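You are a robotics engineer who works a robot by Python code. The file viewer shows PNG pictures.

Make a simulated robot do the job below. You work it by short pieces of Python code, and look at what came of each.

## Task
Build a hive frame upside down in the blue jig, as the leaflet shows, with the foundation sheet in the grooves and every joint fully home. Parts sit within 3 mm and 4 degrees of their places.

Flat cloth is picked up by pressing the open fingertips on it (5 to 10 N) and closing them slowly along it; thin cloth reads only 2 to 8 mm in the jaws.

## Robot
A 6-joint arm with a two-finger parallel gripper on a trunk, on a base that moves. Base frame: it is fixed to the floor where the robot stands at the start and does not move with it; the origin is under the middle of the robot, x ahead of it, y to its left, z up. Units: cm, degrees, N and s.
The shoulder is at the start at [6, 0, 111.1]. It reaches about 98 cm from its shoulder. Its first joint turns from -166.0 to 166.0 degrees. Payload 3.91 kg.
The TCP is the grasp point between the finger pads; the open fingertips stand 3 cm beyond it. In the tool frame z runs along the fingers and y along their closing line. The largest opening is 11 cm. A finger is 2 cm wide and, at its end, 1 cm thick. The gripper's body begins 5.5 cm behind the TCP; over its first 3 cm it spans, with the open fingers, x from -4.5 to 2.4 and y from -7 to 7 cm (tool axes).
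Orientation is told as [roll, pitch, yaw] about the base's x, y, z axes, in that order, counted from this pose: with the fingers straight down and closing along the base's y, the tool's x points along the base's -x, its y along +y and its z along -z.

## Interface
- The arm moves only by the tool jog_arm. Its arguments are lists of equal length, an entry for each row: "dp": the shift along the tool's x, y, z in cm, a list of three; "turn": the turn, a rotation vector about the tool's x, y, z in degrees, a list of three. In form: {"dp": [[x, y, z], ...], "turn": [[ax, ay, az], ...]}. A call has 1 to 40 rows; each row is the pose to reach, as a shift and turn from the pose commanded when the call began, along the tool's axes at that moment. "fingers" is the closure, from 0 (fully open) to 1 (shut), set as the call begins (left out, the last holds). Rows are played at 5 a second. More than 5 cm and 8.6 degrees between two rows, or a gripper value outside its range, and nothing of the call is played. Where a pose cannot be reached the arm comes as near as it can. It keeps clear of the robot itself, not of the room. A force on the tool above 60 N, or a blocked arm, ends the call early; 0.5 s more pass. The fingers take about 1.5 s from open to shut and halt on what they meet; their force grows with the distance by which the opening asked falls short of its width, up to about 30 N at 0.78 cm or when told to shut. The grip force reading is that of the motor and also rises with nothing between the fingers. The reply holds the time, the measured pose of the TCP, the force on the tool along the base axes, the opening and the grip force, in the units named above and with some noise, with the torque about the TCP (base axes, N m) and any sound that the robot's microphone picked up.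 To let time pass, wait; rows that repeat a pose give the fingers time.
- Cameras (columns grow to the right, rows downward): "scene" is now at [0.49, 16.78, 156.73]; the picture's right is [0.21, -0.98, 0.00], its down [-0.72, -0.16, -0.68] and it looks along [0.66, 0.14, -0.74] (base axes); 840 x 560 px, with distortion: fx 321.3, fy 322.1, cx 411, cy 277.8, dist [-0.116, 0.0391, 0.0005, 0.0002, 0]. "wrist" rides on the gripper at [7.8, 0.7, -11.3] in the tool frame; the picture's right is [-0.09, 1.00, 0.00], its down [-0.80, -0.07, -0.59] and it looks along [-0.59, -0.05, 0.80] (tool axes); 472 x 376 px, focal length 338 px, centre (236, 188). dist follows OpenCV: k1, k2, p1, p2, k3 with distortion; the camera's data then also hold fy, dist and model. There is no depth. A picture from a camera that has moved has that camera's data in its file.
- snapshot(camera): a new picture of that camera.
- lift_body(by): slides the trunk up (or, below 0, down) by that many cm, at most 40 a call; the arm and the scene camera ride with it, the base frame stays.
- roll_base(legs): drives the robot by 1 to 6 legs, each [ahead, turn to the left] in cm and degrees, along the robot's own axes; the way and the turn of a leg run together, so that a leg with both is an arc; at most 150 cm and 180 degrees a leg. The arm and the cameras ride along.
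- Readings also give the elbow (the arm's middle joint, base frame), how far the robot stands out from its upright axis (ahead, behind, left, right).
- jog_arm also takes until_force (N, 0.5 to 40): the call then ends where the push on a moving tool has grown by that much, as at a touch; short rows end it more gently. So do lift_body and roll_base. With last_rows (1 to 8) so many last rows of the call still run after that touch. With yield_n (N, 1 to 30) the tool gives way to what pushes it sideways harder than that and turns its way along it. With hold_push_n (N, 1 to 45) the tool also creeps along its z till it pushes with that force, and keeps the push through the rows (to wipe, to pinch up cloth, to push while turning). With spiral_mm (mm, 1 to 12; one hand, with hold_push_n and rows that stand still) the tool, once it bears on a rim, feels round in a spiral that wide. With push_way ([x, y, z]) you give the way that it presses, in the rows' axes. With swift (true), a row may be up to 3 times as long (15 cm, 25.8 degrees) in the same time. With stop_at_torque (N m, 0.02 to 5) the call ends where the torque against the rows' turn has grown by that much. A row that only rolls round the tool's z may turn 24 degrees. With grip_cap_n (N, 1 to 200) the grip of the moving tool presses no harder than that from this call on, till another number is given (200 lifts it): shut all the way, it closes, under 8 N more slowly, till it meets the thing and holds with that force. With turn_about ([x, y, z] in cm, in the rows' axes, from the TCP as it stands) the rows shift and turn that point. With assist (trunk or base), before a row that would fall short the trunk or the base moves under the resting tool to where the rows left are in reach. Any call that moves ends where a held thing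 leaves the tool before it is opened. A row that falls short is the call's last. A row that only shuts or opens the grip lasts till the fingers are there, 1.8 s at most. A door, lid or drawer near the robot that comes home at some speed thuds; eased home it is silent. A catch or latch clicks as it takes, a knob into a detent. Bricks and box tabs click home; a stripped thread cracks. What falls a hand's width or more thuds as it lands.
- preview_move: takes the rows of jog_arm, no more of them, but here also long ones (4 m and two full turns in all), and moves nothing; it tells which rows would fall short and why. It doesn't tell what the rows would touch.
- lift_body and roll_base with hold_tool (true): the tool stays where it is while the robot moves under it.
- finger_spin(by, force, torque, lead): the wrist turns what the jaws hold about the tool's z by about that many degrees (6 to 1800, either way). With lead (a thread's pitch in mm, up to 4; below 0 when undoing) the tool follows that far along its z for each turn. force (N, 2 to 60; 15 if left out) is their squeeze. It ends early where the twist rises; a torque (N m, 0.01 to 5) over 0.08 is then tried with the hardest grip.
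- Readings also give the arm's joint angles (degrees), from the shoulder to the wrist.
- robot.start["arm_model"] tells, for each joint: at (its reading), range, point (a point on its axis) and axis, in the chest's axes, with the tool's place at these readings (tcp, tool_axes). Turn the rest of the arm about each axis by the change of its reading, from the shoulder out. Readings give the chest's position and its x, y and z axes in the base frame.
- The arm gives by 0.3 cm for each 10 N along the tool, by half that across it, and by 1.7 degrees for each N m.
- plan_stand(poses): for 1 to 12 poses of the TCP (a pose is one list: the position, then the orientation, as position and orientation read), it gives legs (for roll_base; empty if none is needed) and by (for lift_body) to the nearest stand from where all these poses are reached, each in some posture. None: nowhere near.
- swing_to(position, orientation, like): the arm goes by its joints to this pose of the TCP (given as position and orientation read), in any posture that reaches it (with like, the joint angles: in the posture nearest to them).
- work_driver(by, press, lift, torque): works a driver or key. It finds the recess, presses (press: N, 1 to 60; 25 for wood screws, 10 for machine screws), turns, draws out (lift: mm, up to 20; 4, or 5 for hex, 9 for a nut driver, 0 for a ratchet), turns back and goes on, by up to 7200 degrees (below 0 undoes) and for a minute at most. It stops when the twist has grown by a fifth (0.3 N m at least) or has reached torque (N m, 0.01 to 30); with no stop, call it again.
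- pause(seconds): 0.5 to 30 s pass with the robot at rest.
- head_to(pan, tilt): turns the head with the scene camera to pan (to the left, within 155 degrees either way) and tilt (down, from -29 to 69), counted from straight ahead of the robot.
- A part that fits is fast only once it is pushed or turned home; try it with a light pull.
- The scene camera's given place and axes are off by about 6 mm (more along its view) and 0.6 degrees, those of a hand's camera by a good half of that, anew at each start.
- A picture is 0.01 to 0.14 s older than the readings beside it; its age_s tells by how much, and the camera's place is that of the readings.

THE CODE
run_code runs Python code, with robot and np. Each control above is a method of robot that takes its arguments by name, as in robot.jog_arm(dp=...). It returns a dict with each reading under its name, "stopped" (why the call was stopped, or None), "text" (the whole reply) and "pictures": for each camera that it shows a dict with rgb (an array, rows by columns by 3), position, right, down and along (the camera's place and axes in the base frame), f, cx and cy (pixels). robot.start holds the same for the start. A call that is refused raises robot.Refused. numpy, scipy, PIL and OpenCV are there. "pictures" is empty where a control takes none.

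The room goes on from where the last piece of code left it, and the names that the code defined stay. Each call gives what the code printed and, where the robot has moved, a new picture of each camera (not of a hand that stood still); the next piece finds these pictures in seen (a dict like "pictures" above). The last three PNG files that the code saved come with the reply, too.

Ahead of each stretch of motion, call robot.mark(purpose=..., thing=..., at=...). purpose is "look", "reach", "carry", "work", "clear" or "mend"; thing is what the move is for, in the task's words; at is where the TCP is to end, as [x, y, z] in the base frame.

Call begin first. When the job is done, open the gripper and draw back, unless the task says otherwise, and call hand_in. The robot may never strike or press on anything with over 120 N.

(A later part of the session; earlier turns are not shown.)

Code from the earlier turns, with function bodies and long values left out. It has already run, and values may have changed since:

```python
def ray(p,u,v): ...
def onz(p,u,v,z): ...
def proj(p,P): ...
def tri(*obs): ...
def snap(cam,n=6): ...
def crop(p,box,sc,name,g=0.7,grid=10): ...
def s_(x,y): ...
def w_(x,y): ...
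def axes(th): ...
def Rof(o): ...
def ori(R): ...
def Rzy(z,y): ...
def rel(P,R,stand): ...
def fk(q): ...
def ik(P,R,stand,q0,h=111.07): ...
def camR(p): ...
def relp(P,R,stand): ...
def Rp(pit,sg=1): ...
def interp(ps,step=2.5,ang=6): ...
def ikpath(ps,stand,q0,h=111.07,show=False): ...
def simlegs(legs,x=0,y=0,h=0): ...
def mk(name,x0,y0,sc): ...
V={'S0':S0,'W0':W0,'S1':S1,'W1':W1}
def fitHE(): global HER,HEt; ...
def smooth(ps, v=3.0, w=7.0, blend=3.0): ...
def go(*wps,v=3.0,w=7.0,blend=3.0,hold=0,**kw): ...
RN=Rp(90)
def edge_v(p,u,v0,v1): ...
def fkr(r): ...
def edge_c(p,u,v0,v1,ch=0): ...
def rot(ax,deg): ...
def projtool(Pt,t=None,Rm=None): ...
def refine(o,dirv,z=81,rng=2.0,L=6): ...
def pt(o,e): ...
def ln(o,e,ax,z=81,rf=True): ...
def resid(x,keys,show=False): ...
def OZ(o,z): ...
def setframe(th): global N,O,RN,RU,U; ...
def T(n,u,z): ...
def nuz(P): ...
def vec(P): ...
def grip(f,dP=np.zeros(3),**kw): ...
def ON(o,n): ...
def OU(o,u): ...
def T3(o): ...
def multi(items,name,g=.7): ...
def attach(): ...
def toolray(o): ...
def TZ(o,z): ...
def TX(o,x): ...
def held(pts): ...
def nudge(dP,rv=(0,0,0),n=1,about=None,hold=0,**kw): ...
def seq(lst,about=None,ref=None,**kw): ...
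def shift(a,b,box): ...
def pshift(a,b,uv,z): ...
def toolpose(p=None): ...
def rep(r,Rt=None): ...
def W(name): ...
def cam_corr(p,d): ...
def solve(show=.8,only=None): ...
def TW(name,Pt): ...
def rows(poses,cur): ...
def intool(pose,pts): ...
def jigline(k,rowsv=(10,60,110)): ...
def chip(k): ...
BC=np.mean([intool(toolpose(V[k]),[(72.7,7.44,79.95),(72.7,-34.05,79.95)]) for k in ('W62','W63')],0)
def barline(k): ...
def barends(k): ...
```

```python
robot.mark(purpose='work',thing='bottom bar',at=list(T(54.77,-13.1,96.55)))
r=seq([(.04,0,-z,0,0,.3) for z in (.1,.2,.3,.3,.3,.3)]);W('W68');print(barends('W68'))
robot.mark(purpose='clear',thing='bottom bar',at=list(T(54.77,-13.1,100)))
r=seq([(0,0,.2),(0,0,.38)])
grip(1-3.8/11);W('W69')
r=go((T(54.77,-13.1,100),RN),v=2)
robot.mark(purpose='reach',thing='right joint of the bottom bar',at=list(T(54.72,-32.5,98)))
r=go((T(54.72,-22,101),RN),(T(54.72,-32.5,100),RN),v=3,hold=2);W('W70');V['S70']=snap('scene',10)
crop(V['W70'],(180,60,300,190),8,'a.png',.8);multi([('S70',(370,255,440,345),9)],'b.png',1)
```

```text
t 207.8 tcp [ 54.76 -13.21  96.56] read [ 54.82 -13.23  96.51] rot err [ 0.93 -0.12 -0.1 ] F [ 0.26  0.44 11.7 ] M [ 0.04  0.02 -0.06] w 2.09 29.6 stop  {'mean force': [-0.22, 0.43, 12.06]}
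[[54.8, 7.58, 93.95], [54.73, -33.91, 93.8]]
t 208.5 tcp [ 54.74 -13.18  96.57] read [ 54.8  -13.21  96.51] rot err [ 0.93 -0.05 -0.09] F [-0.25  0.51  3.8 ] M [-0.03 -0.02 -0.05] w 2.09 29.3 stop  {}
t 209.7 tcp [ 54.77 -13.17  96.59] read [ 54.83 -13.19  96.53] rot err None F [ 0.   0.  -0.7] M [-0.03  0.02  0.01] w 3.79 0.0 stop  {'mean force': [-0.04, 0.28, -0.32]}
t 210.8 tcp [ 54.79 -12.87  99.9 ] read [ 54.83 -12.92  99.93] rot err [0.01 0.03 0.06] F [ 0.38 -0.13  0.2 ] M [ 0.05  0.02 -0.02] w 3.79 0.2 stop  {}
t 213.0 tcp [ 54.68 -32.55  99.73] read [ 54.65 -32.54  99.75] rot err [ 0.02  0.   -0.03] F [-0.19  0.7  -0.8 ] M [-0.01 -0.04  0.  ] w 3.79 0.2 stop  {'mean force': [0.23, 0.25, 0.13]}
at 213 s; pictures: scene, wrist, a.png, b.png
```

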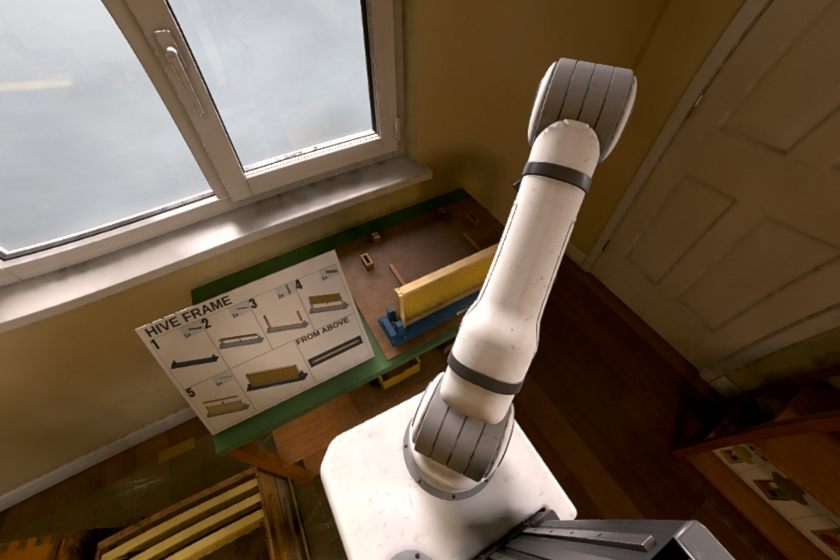

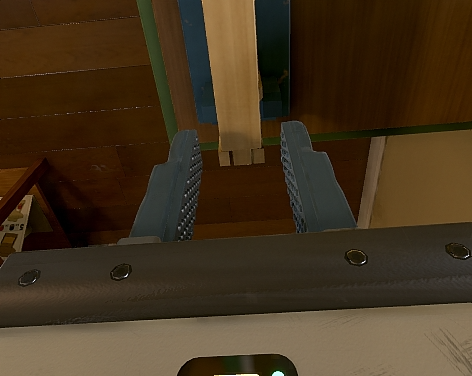

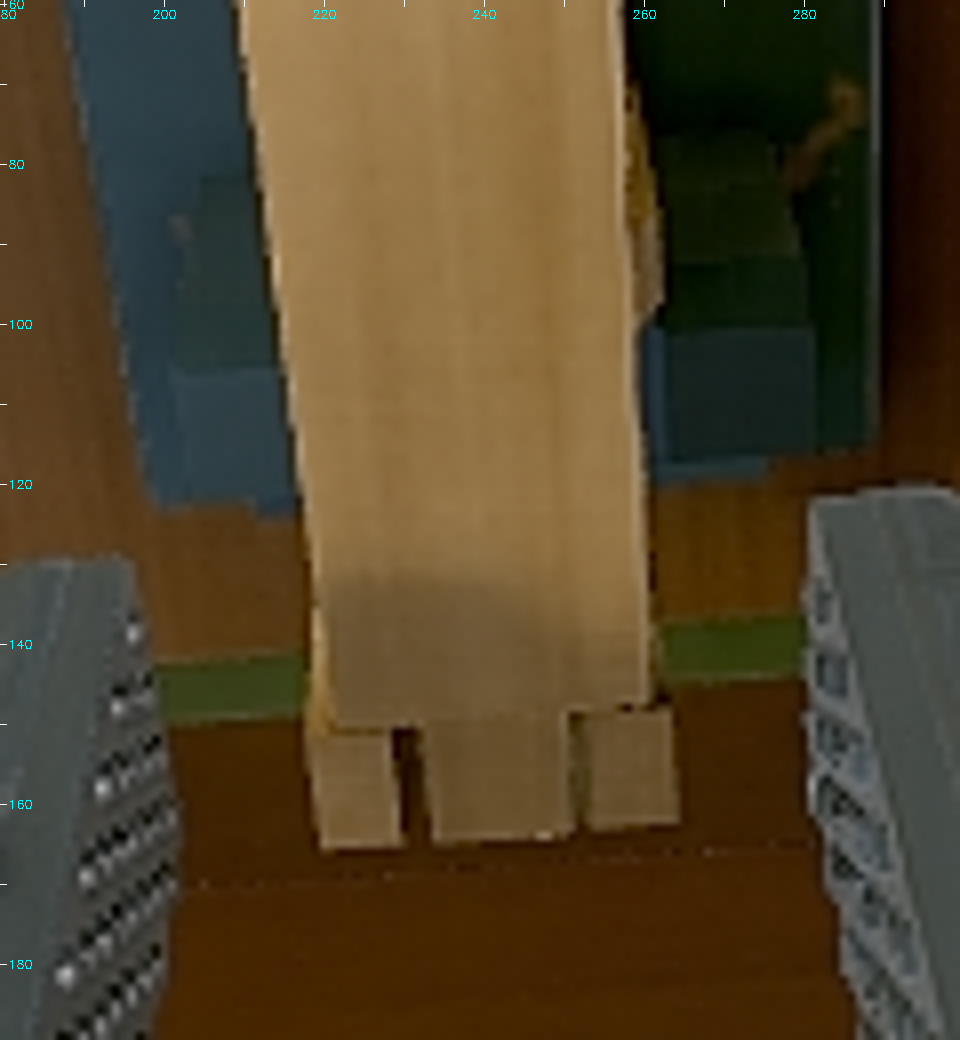

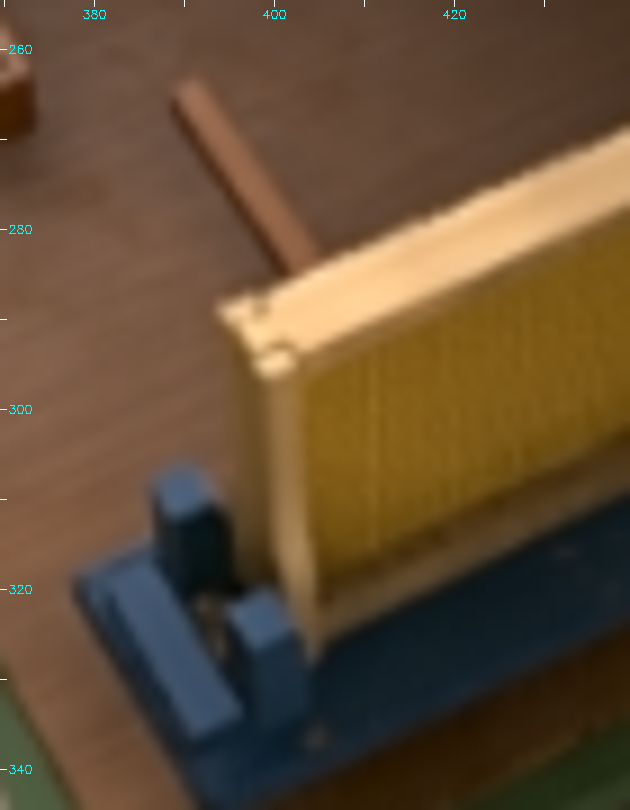

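```python
robot.mark(purpose='work',thing='right joint of the bottom bar',at=list(T(54.72,-34.1,98)))
r=go((T(54.7,-34.15,98.8),RN),v=.5,fingers=1-.3/11)
r=seq([(0,0,-z) for z in np.arange(.2,1.5,.2)],until_force=4);assert r['stopped']
r=seq([(0,0,-z) for z in (.3,.6,.9,1.2,1.3,1.3,1.3)]);W('W71')
robot.mark(purpose='reach',thing='left joint of the bottom bar',at=list(T(54.8,8,98.8)))
r=seq([(0,0,z) for z in (.6,1.3,2.2,3.3)])
r=go((T(54.8,-13,101),RN),(T(54.82,7.6,100.3),RN),v=3.5,hold=1);W('W72');V['S72']=snap('scene',10)
crop(V['W72'],(180,30,300,150),8,'a.png',.9)
```

```text
t 214.7 tcp [ 54.62 -34.25  99.  ] read [ 54.67 -34.28  99.02] rot err [0.08 0.03 0.01] F [-0.63  0.64 -0.5 ] M [ 0.01 -0.04  0.01] w 0.37 0.1 stop  {}
t 216.7 tcp [ 54.74 -34.27  97.98] read [ 54.72 -34.28  97.99] rot err [ 0.09  0.02 -0.01] F [-0.03  0.22  2.  ] M [-0.02  0.02  0.  ] w 0.37 0.2 stop stopped in row 7: the force on the tool changed by as much as was asked; the commanded pos {}
t 218.1 tcp [ 54.59 -34.28  97.98] read [ 54.63 -34.25  97.96] rot err [-0.44 -0.32  0.01] F [ 0.23  0.98 27.6 ] M [ 0.13  0.1  -0.01] w 0.38 0.3 stop  {'mean force': [0.02, 0.92, 26.81]}
t 219.3 tcp [ 54.58 -34.2  100.02] read [ 54.61 -34.2  100.01] rot err [-0.11 -0.09 -0.03] F [0.64 0.63 0.4 ] M [-0.03  0.02  0.  ] w 0.37 0.2 stop  {}
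t 222.6 tcp [ 54.96   7.65 100.3 ] read [ 55.02   7.63 100.35] rot err [-0.22 -0.08 -0.02] F [-0.07 -0.82 -0.4 ] M [ 0.02  0.02 -0.01] w 0.37 0.1 stop  {}
at 223 s; pictures: scene, wrist, a.png
```

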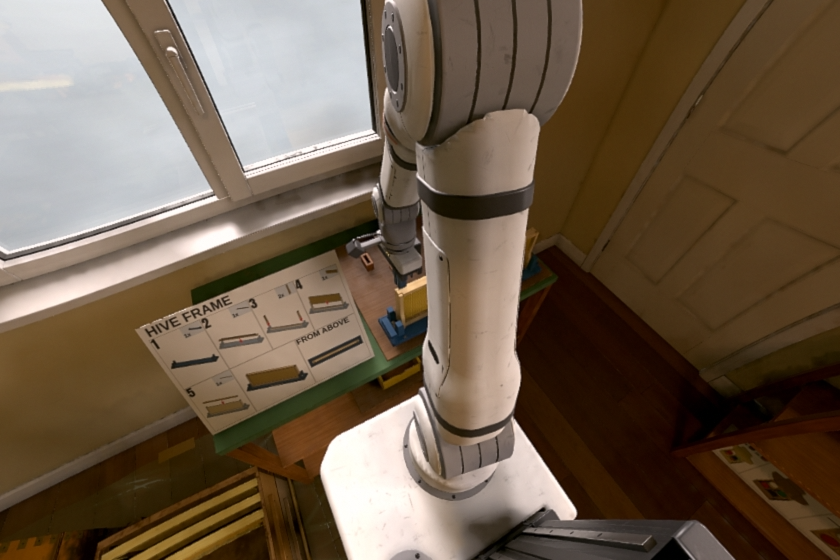

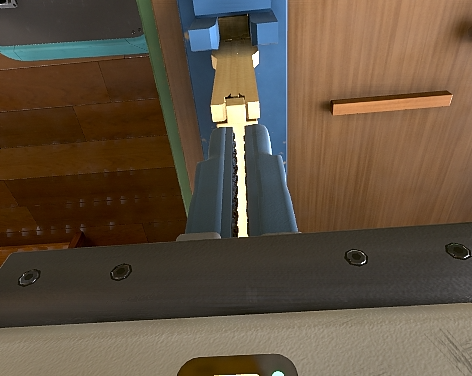

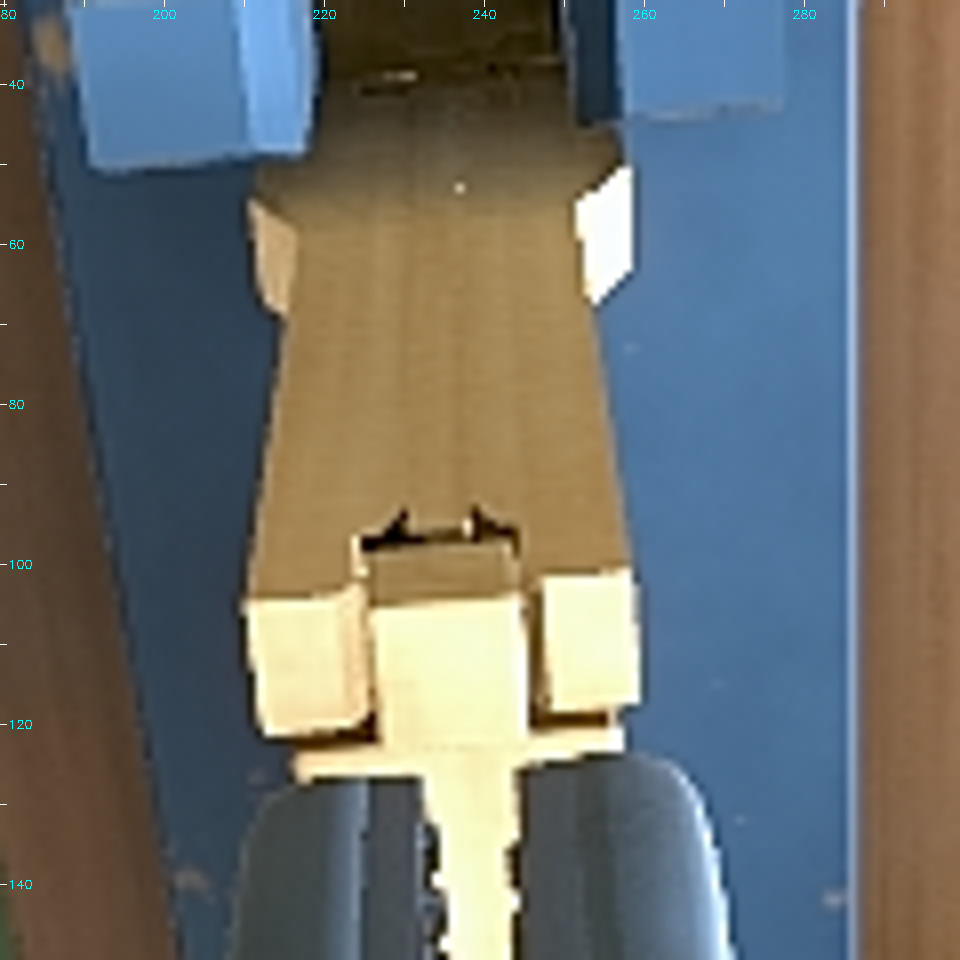

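```python
robot.mark(purpose='work',thing='left joint of the bottom bar',at=list(T(54.82,8,98)))
r=seq([(-.1,.35,-z) for z in (.5,1,1.5,1.8,2,2.2,2.4,2.6,2.8)],until_force=4);assert r['stopped']
r=seq([(0,0,-z) for z in (.3,.6,.9,1.1,1.1,1.1)]);W('W73')
robot.mark(purpose='clear',thing='hive frame',at=list(T(54.8,8,101)))
r=seq([(0,0,z) for z in (.6,1.3,2.4,3.9)]);W('W74')
multi([('W72',(195,0,275,140),7),('W74',(195,0,275,140),7)],'a.png',.8)
```

```text
t 224.9 tcp [54.88  7.86 98.01] read [54.94  7.74 98.06] rot err [-0.08 -0.08 -0.03] F [ 0.79 -0.8   0.5 ] M [-0.01 -0.02  0.  ] w 0.37 0.1 stop stopped in row 9: the force on the tool changed by as much as was asked; the commanded pos {}
t 226.1 tcp [54.88  7.84 97.98] read [54.94  7.71 98.03] rot err [-0.06 -0.2  -0.03] F [-1.59 -1.25 34.5 ] M [0.11 0.2  0.  ] w 0.38 0.8 stop  {'mean force': [-0.72, -1.11, 33.68]}
t 227.4 tcp [ 54.73   7.72 100.74] read [ 54.71   7.67 100.72] rot err [-0.09 -0.15 -0.01] F [ 0.79  0.15 -1.1 ] M [0.01 0.06 0.02] w 0.37 0.1 stop  {}
at 227 s; pictures: scene, wrist, a.png
```

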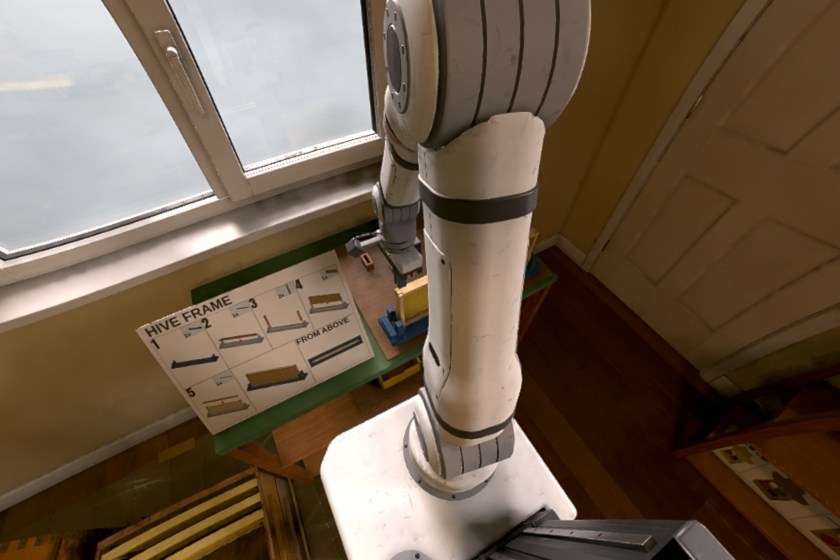

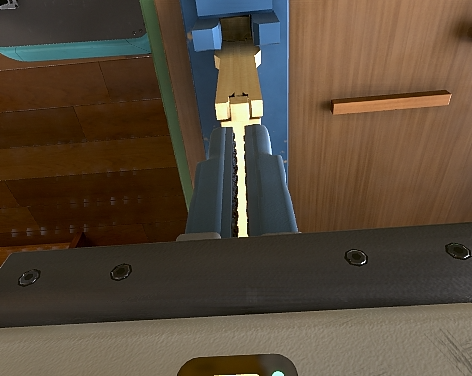

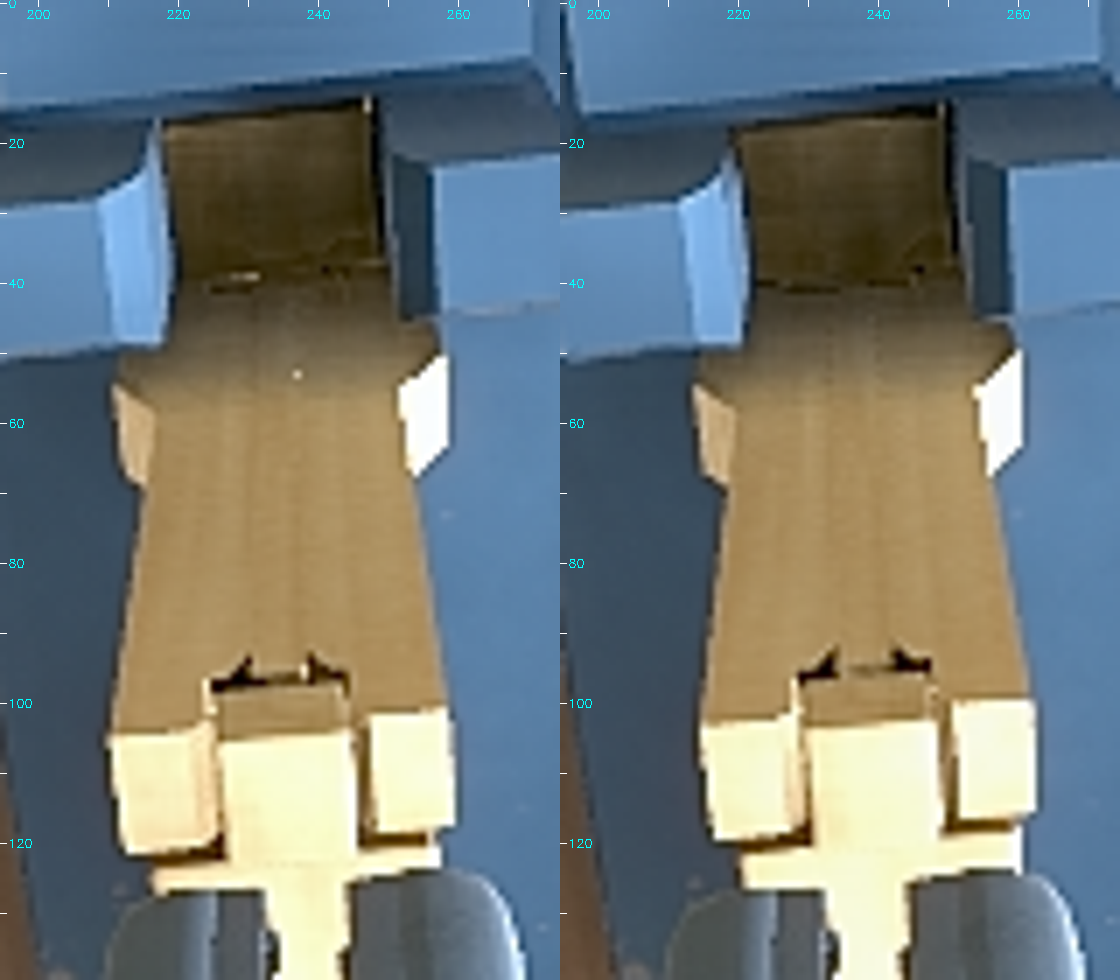

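```python
robot.mark(purpose='clear',thing='hive frame',at=list(T(47,-17,112)))
r=go((T(53,3,107),RN),(T(47,-17,112),RN),v=3.2,blend=2,fingers=0,hold=1);W('W75');V['S75']=snap('scene',10)
crop(V['W75'],(200,0,400,240),4.5,'a.png',.7);crop(V['S75'],(330,200,470,370),6,'b.png',.8)
w74=mk('W74',115,0,7);w70=mk('W70',180,60,8)
print('L top',[OZ(w74(*x),95).tolist() for x in [(703,722),(1033,697),(712,842),(1036,816)]],'tenon',[OZ(w74(*x),95).tolist() for x in [(806,730),(937,721)]])
print('R top',[OZ(w70(*x),95).tolist() for x in [(308,735),(670,708),(322,852),(680,822)]],'tenon',[OZ(w70(*x),95).tolist() for x in [(434,845),(574,835)]])
```

```text
t 230.2 tcp [ 47.08 -16.79 112.16] read [ 47.13 -16.72 112.21] rot err [ 0.03 -0.16 -0.01] F [ 0.63 -0.    0.2 ] M [-0.03  0.02 -0.01] w 10.99 0.0 stop  {}
L top [[53.56, 8.76, 95.0], [56.04, 8.73, 95.0], [53.5, 7.78, 95.0], [56.02, 7.77, 95.0]] tenon [[54.32, 8.63, 95.0], [55.31, 8.61, 95.0]]
R top [[53.4, -33.87, 95.0], [55.86, -33.89, 95.0], [53.38, -34.82, 95.0], [55.89, -34.8, 95.0]] tenon [[54.17, -34.83, 95.0], [55.15, -34.84, 95.0]]
at 230 s; pictures: scene, wrist, a.png, b.png
```

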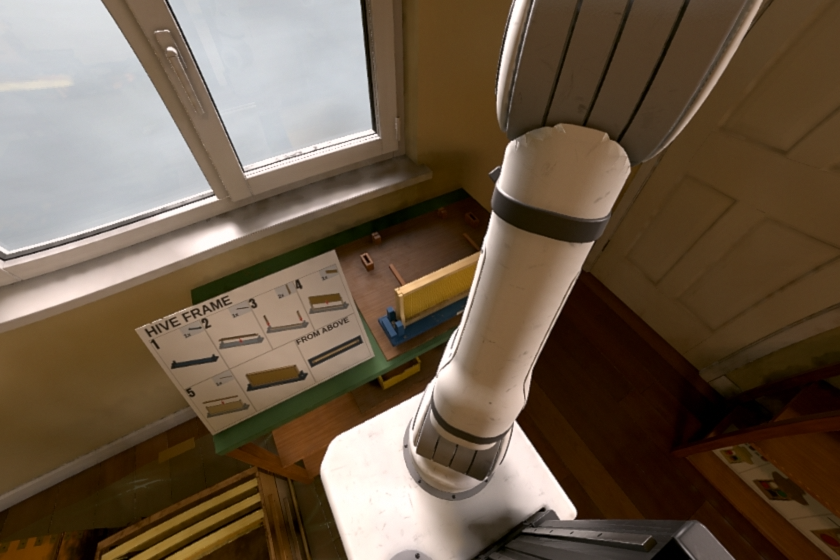

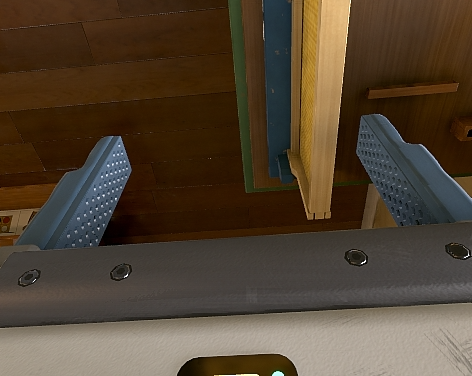

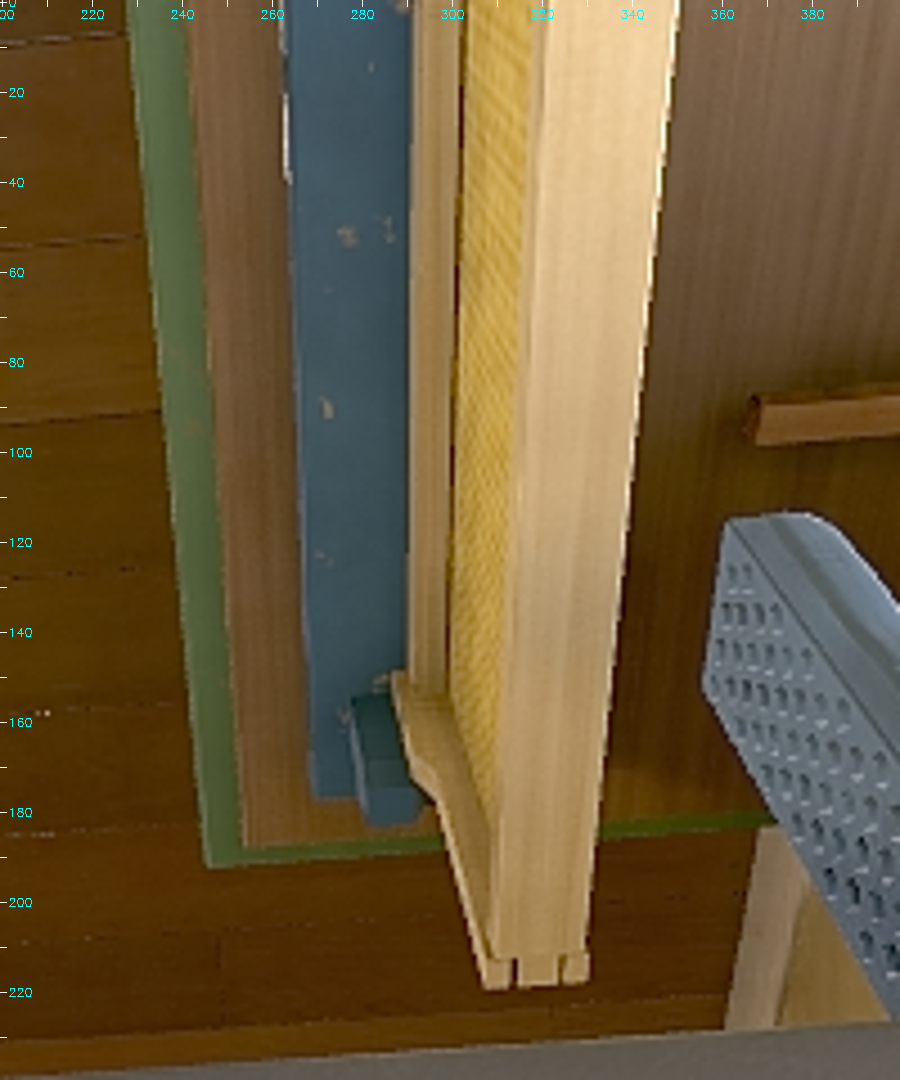

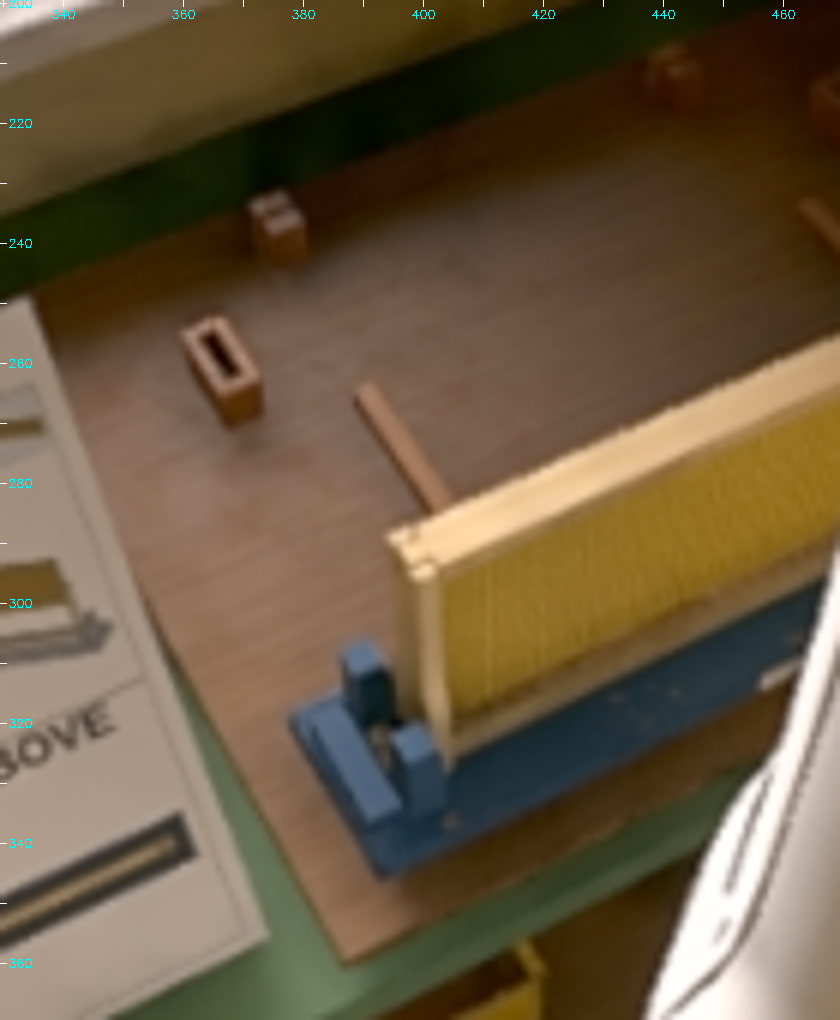

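Request:
hand_in()

```text
Handed in.
```

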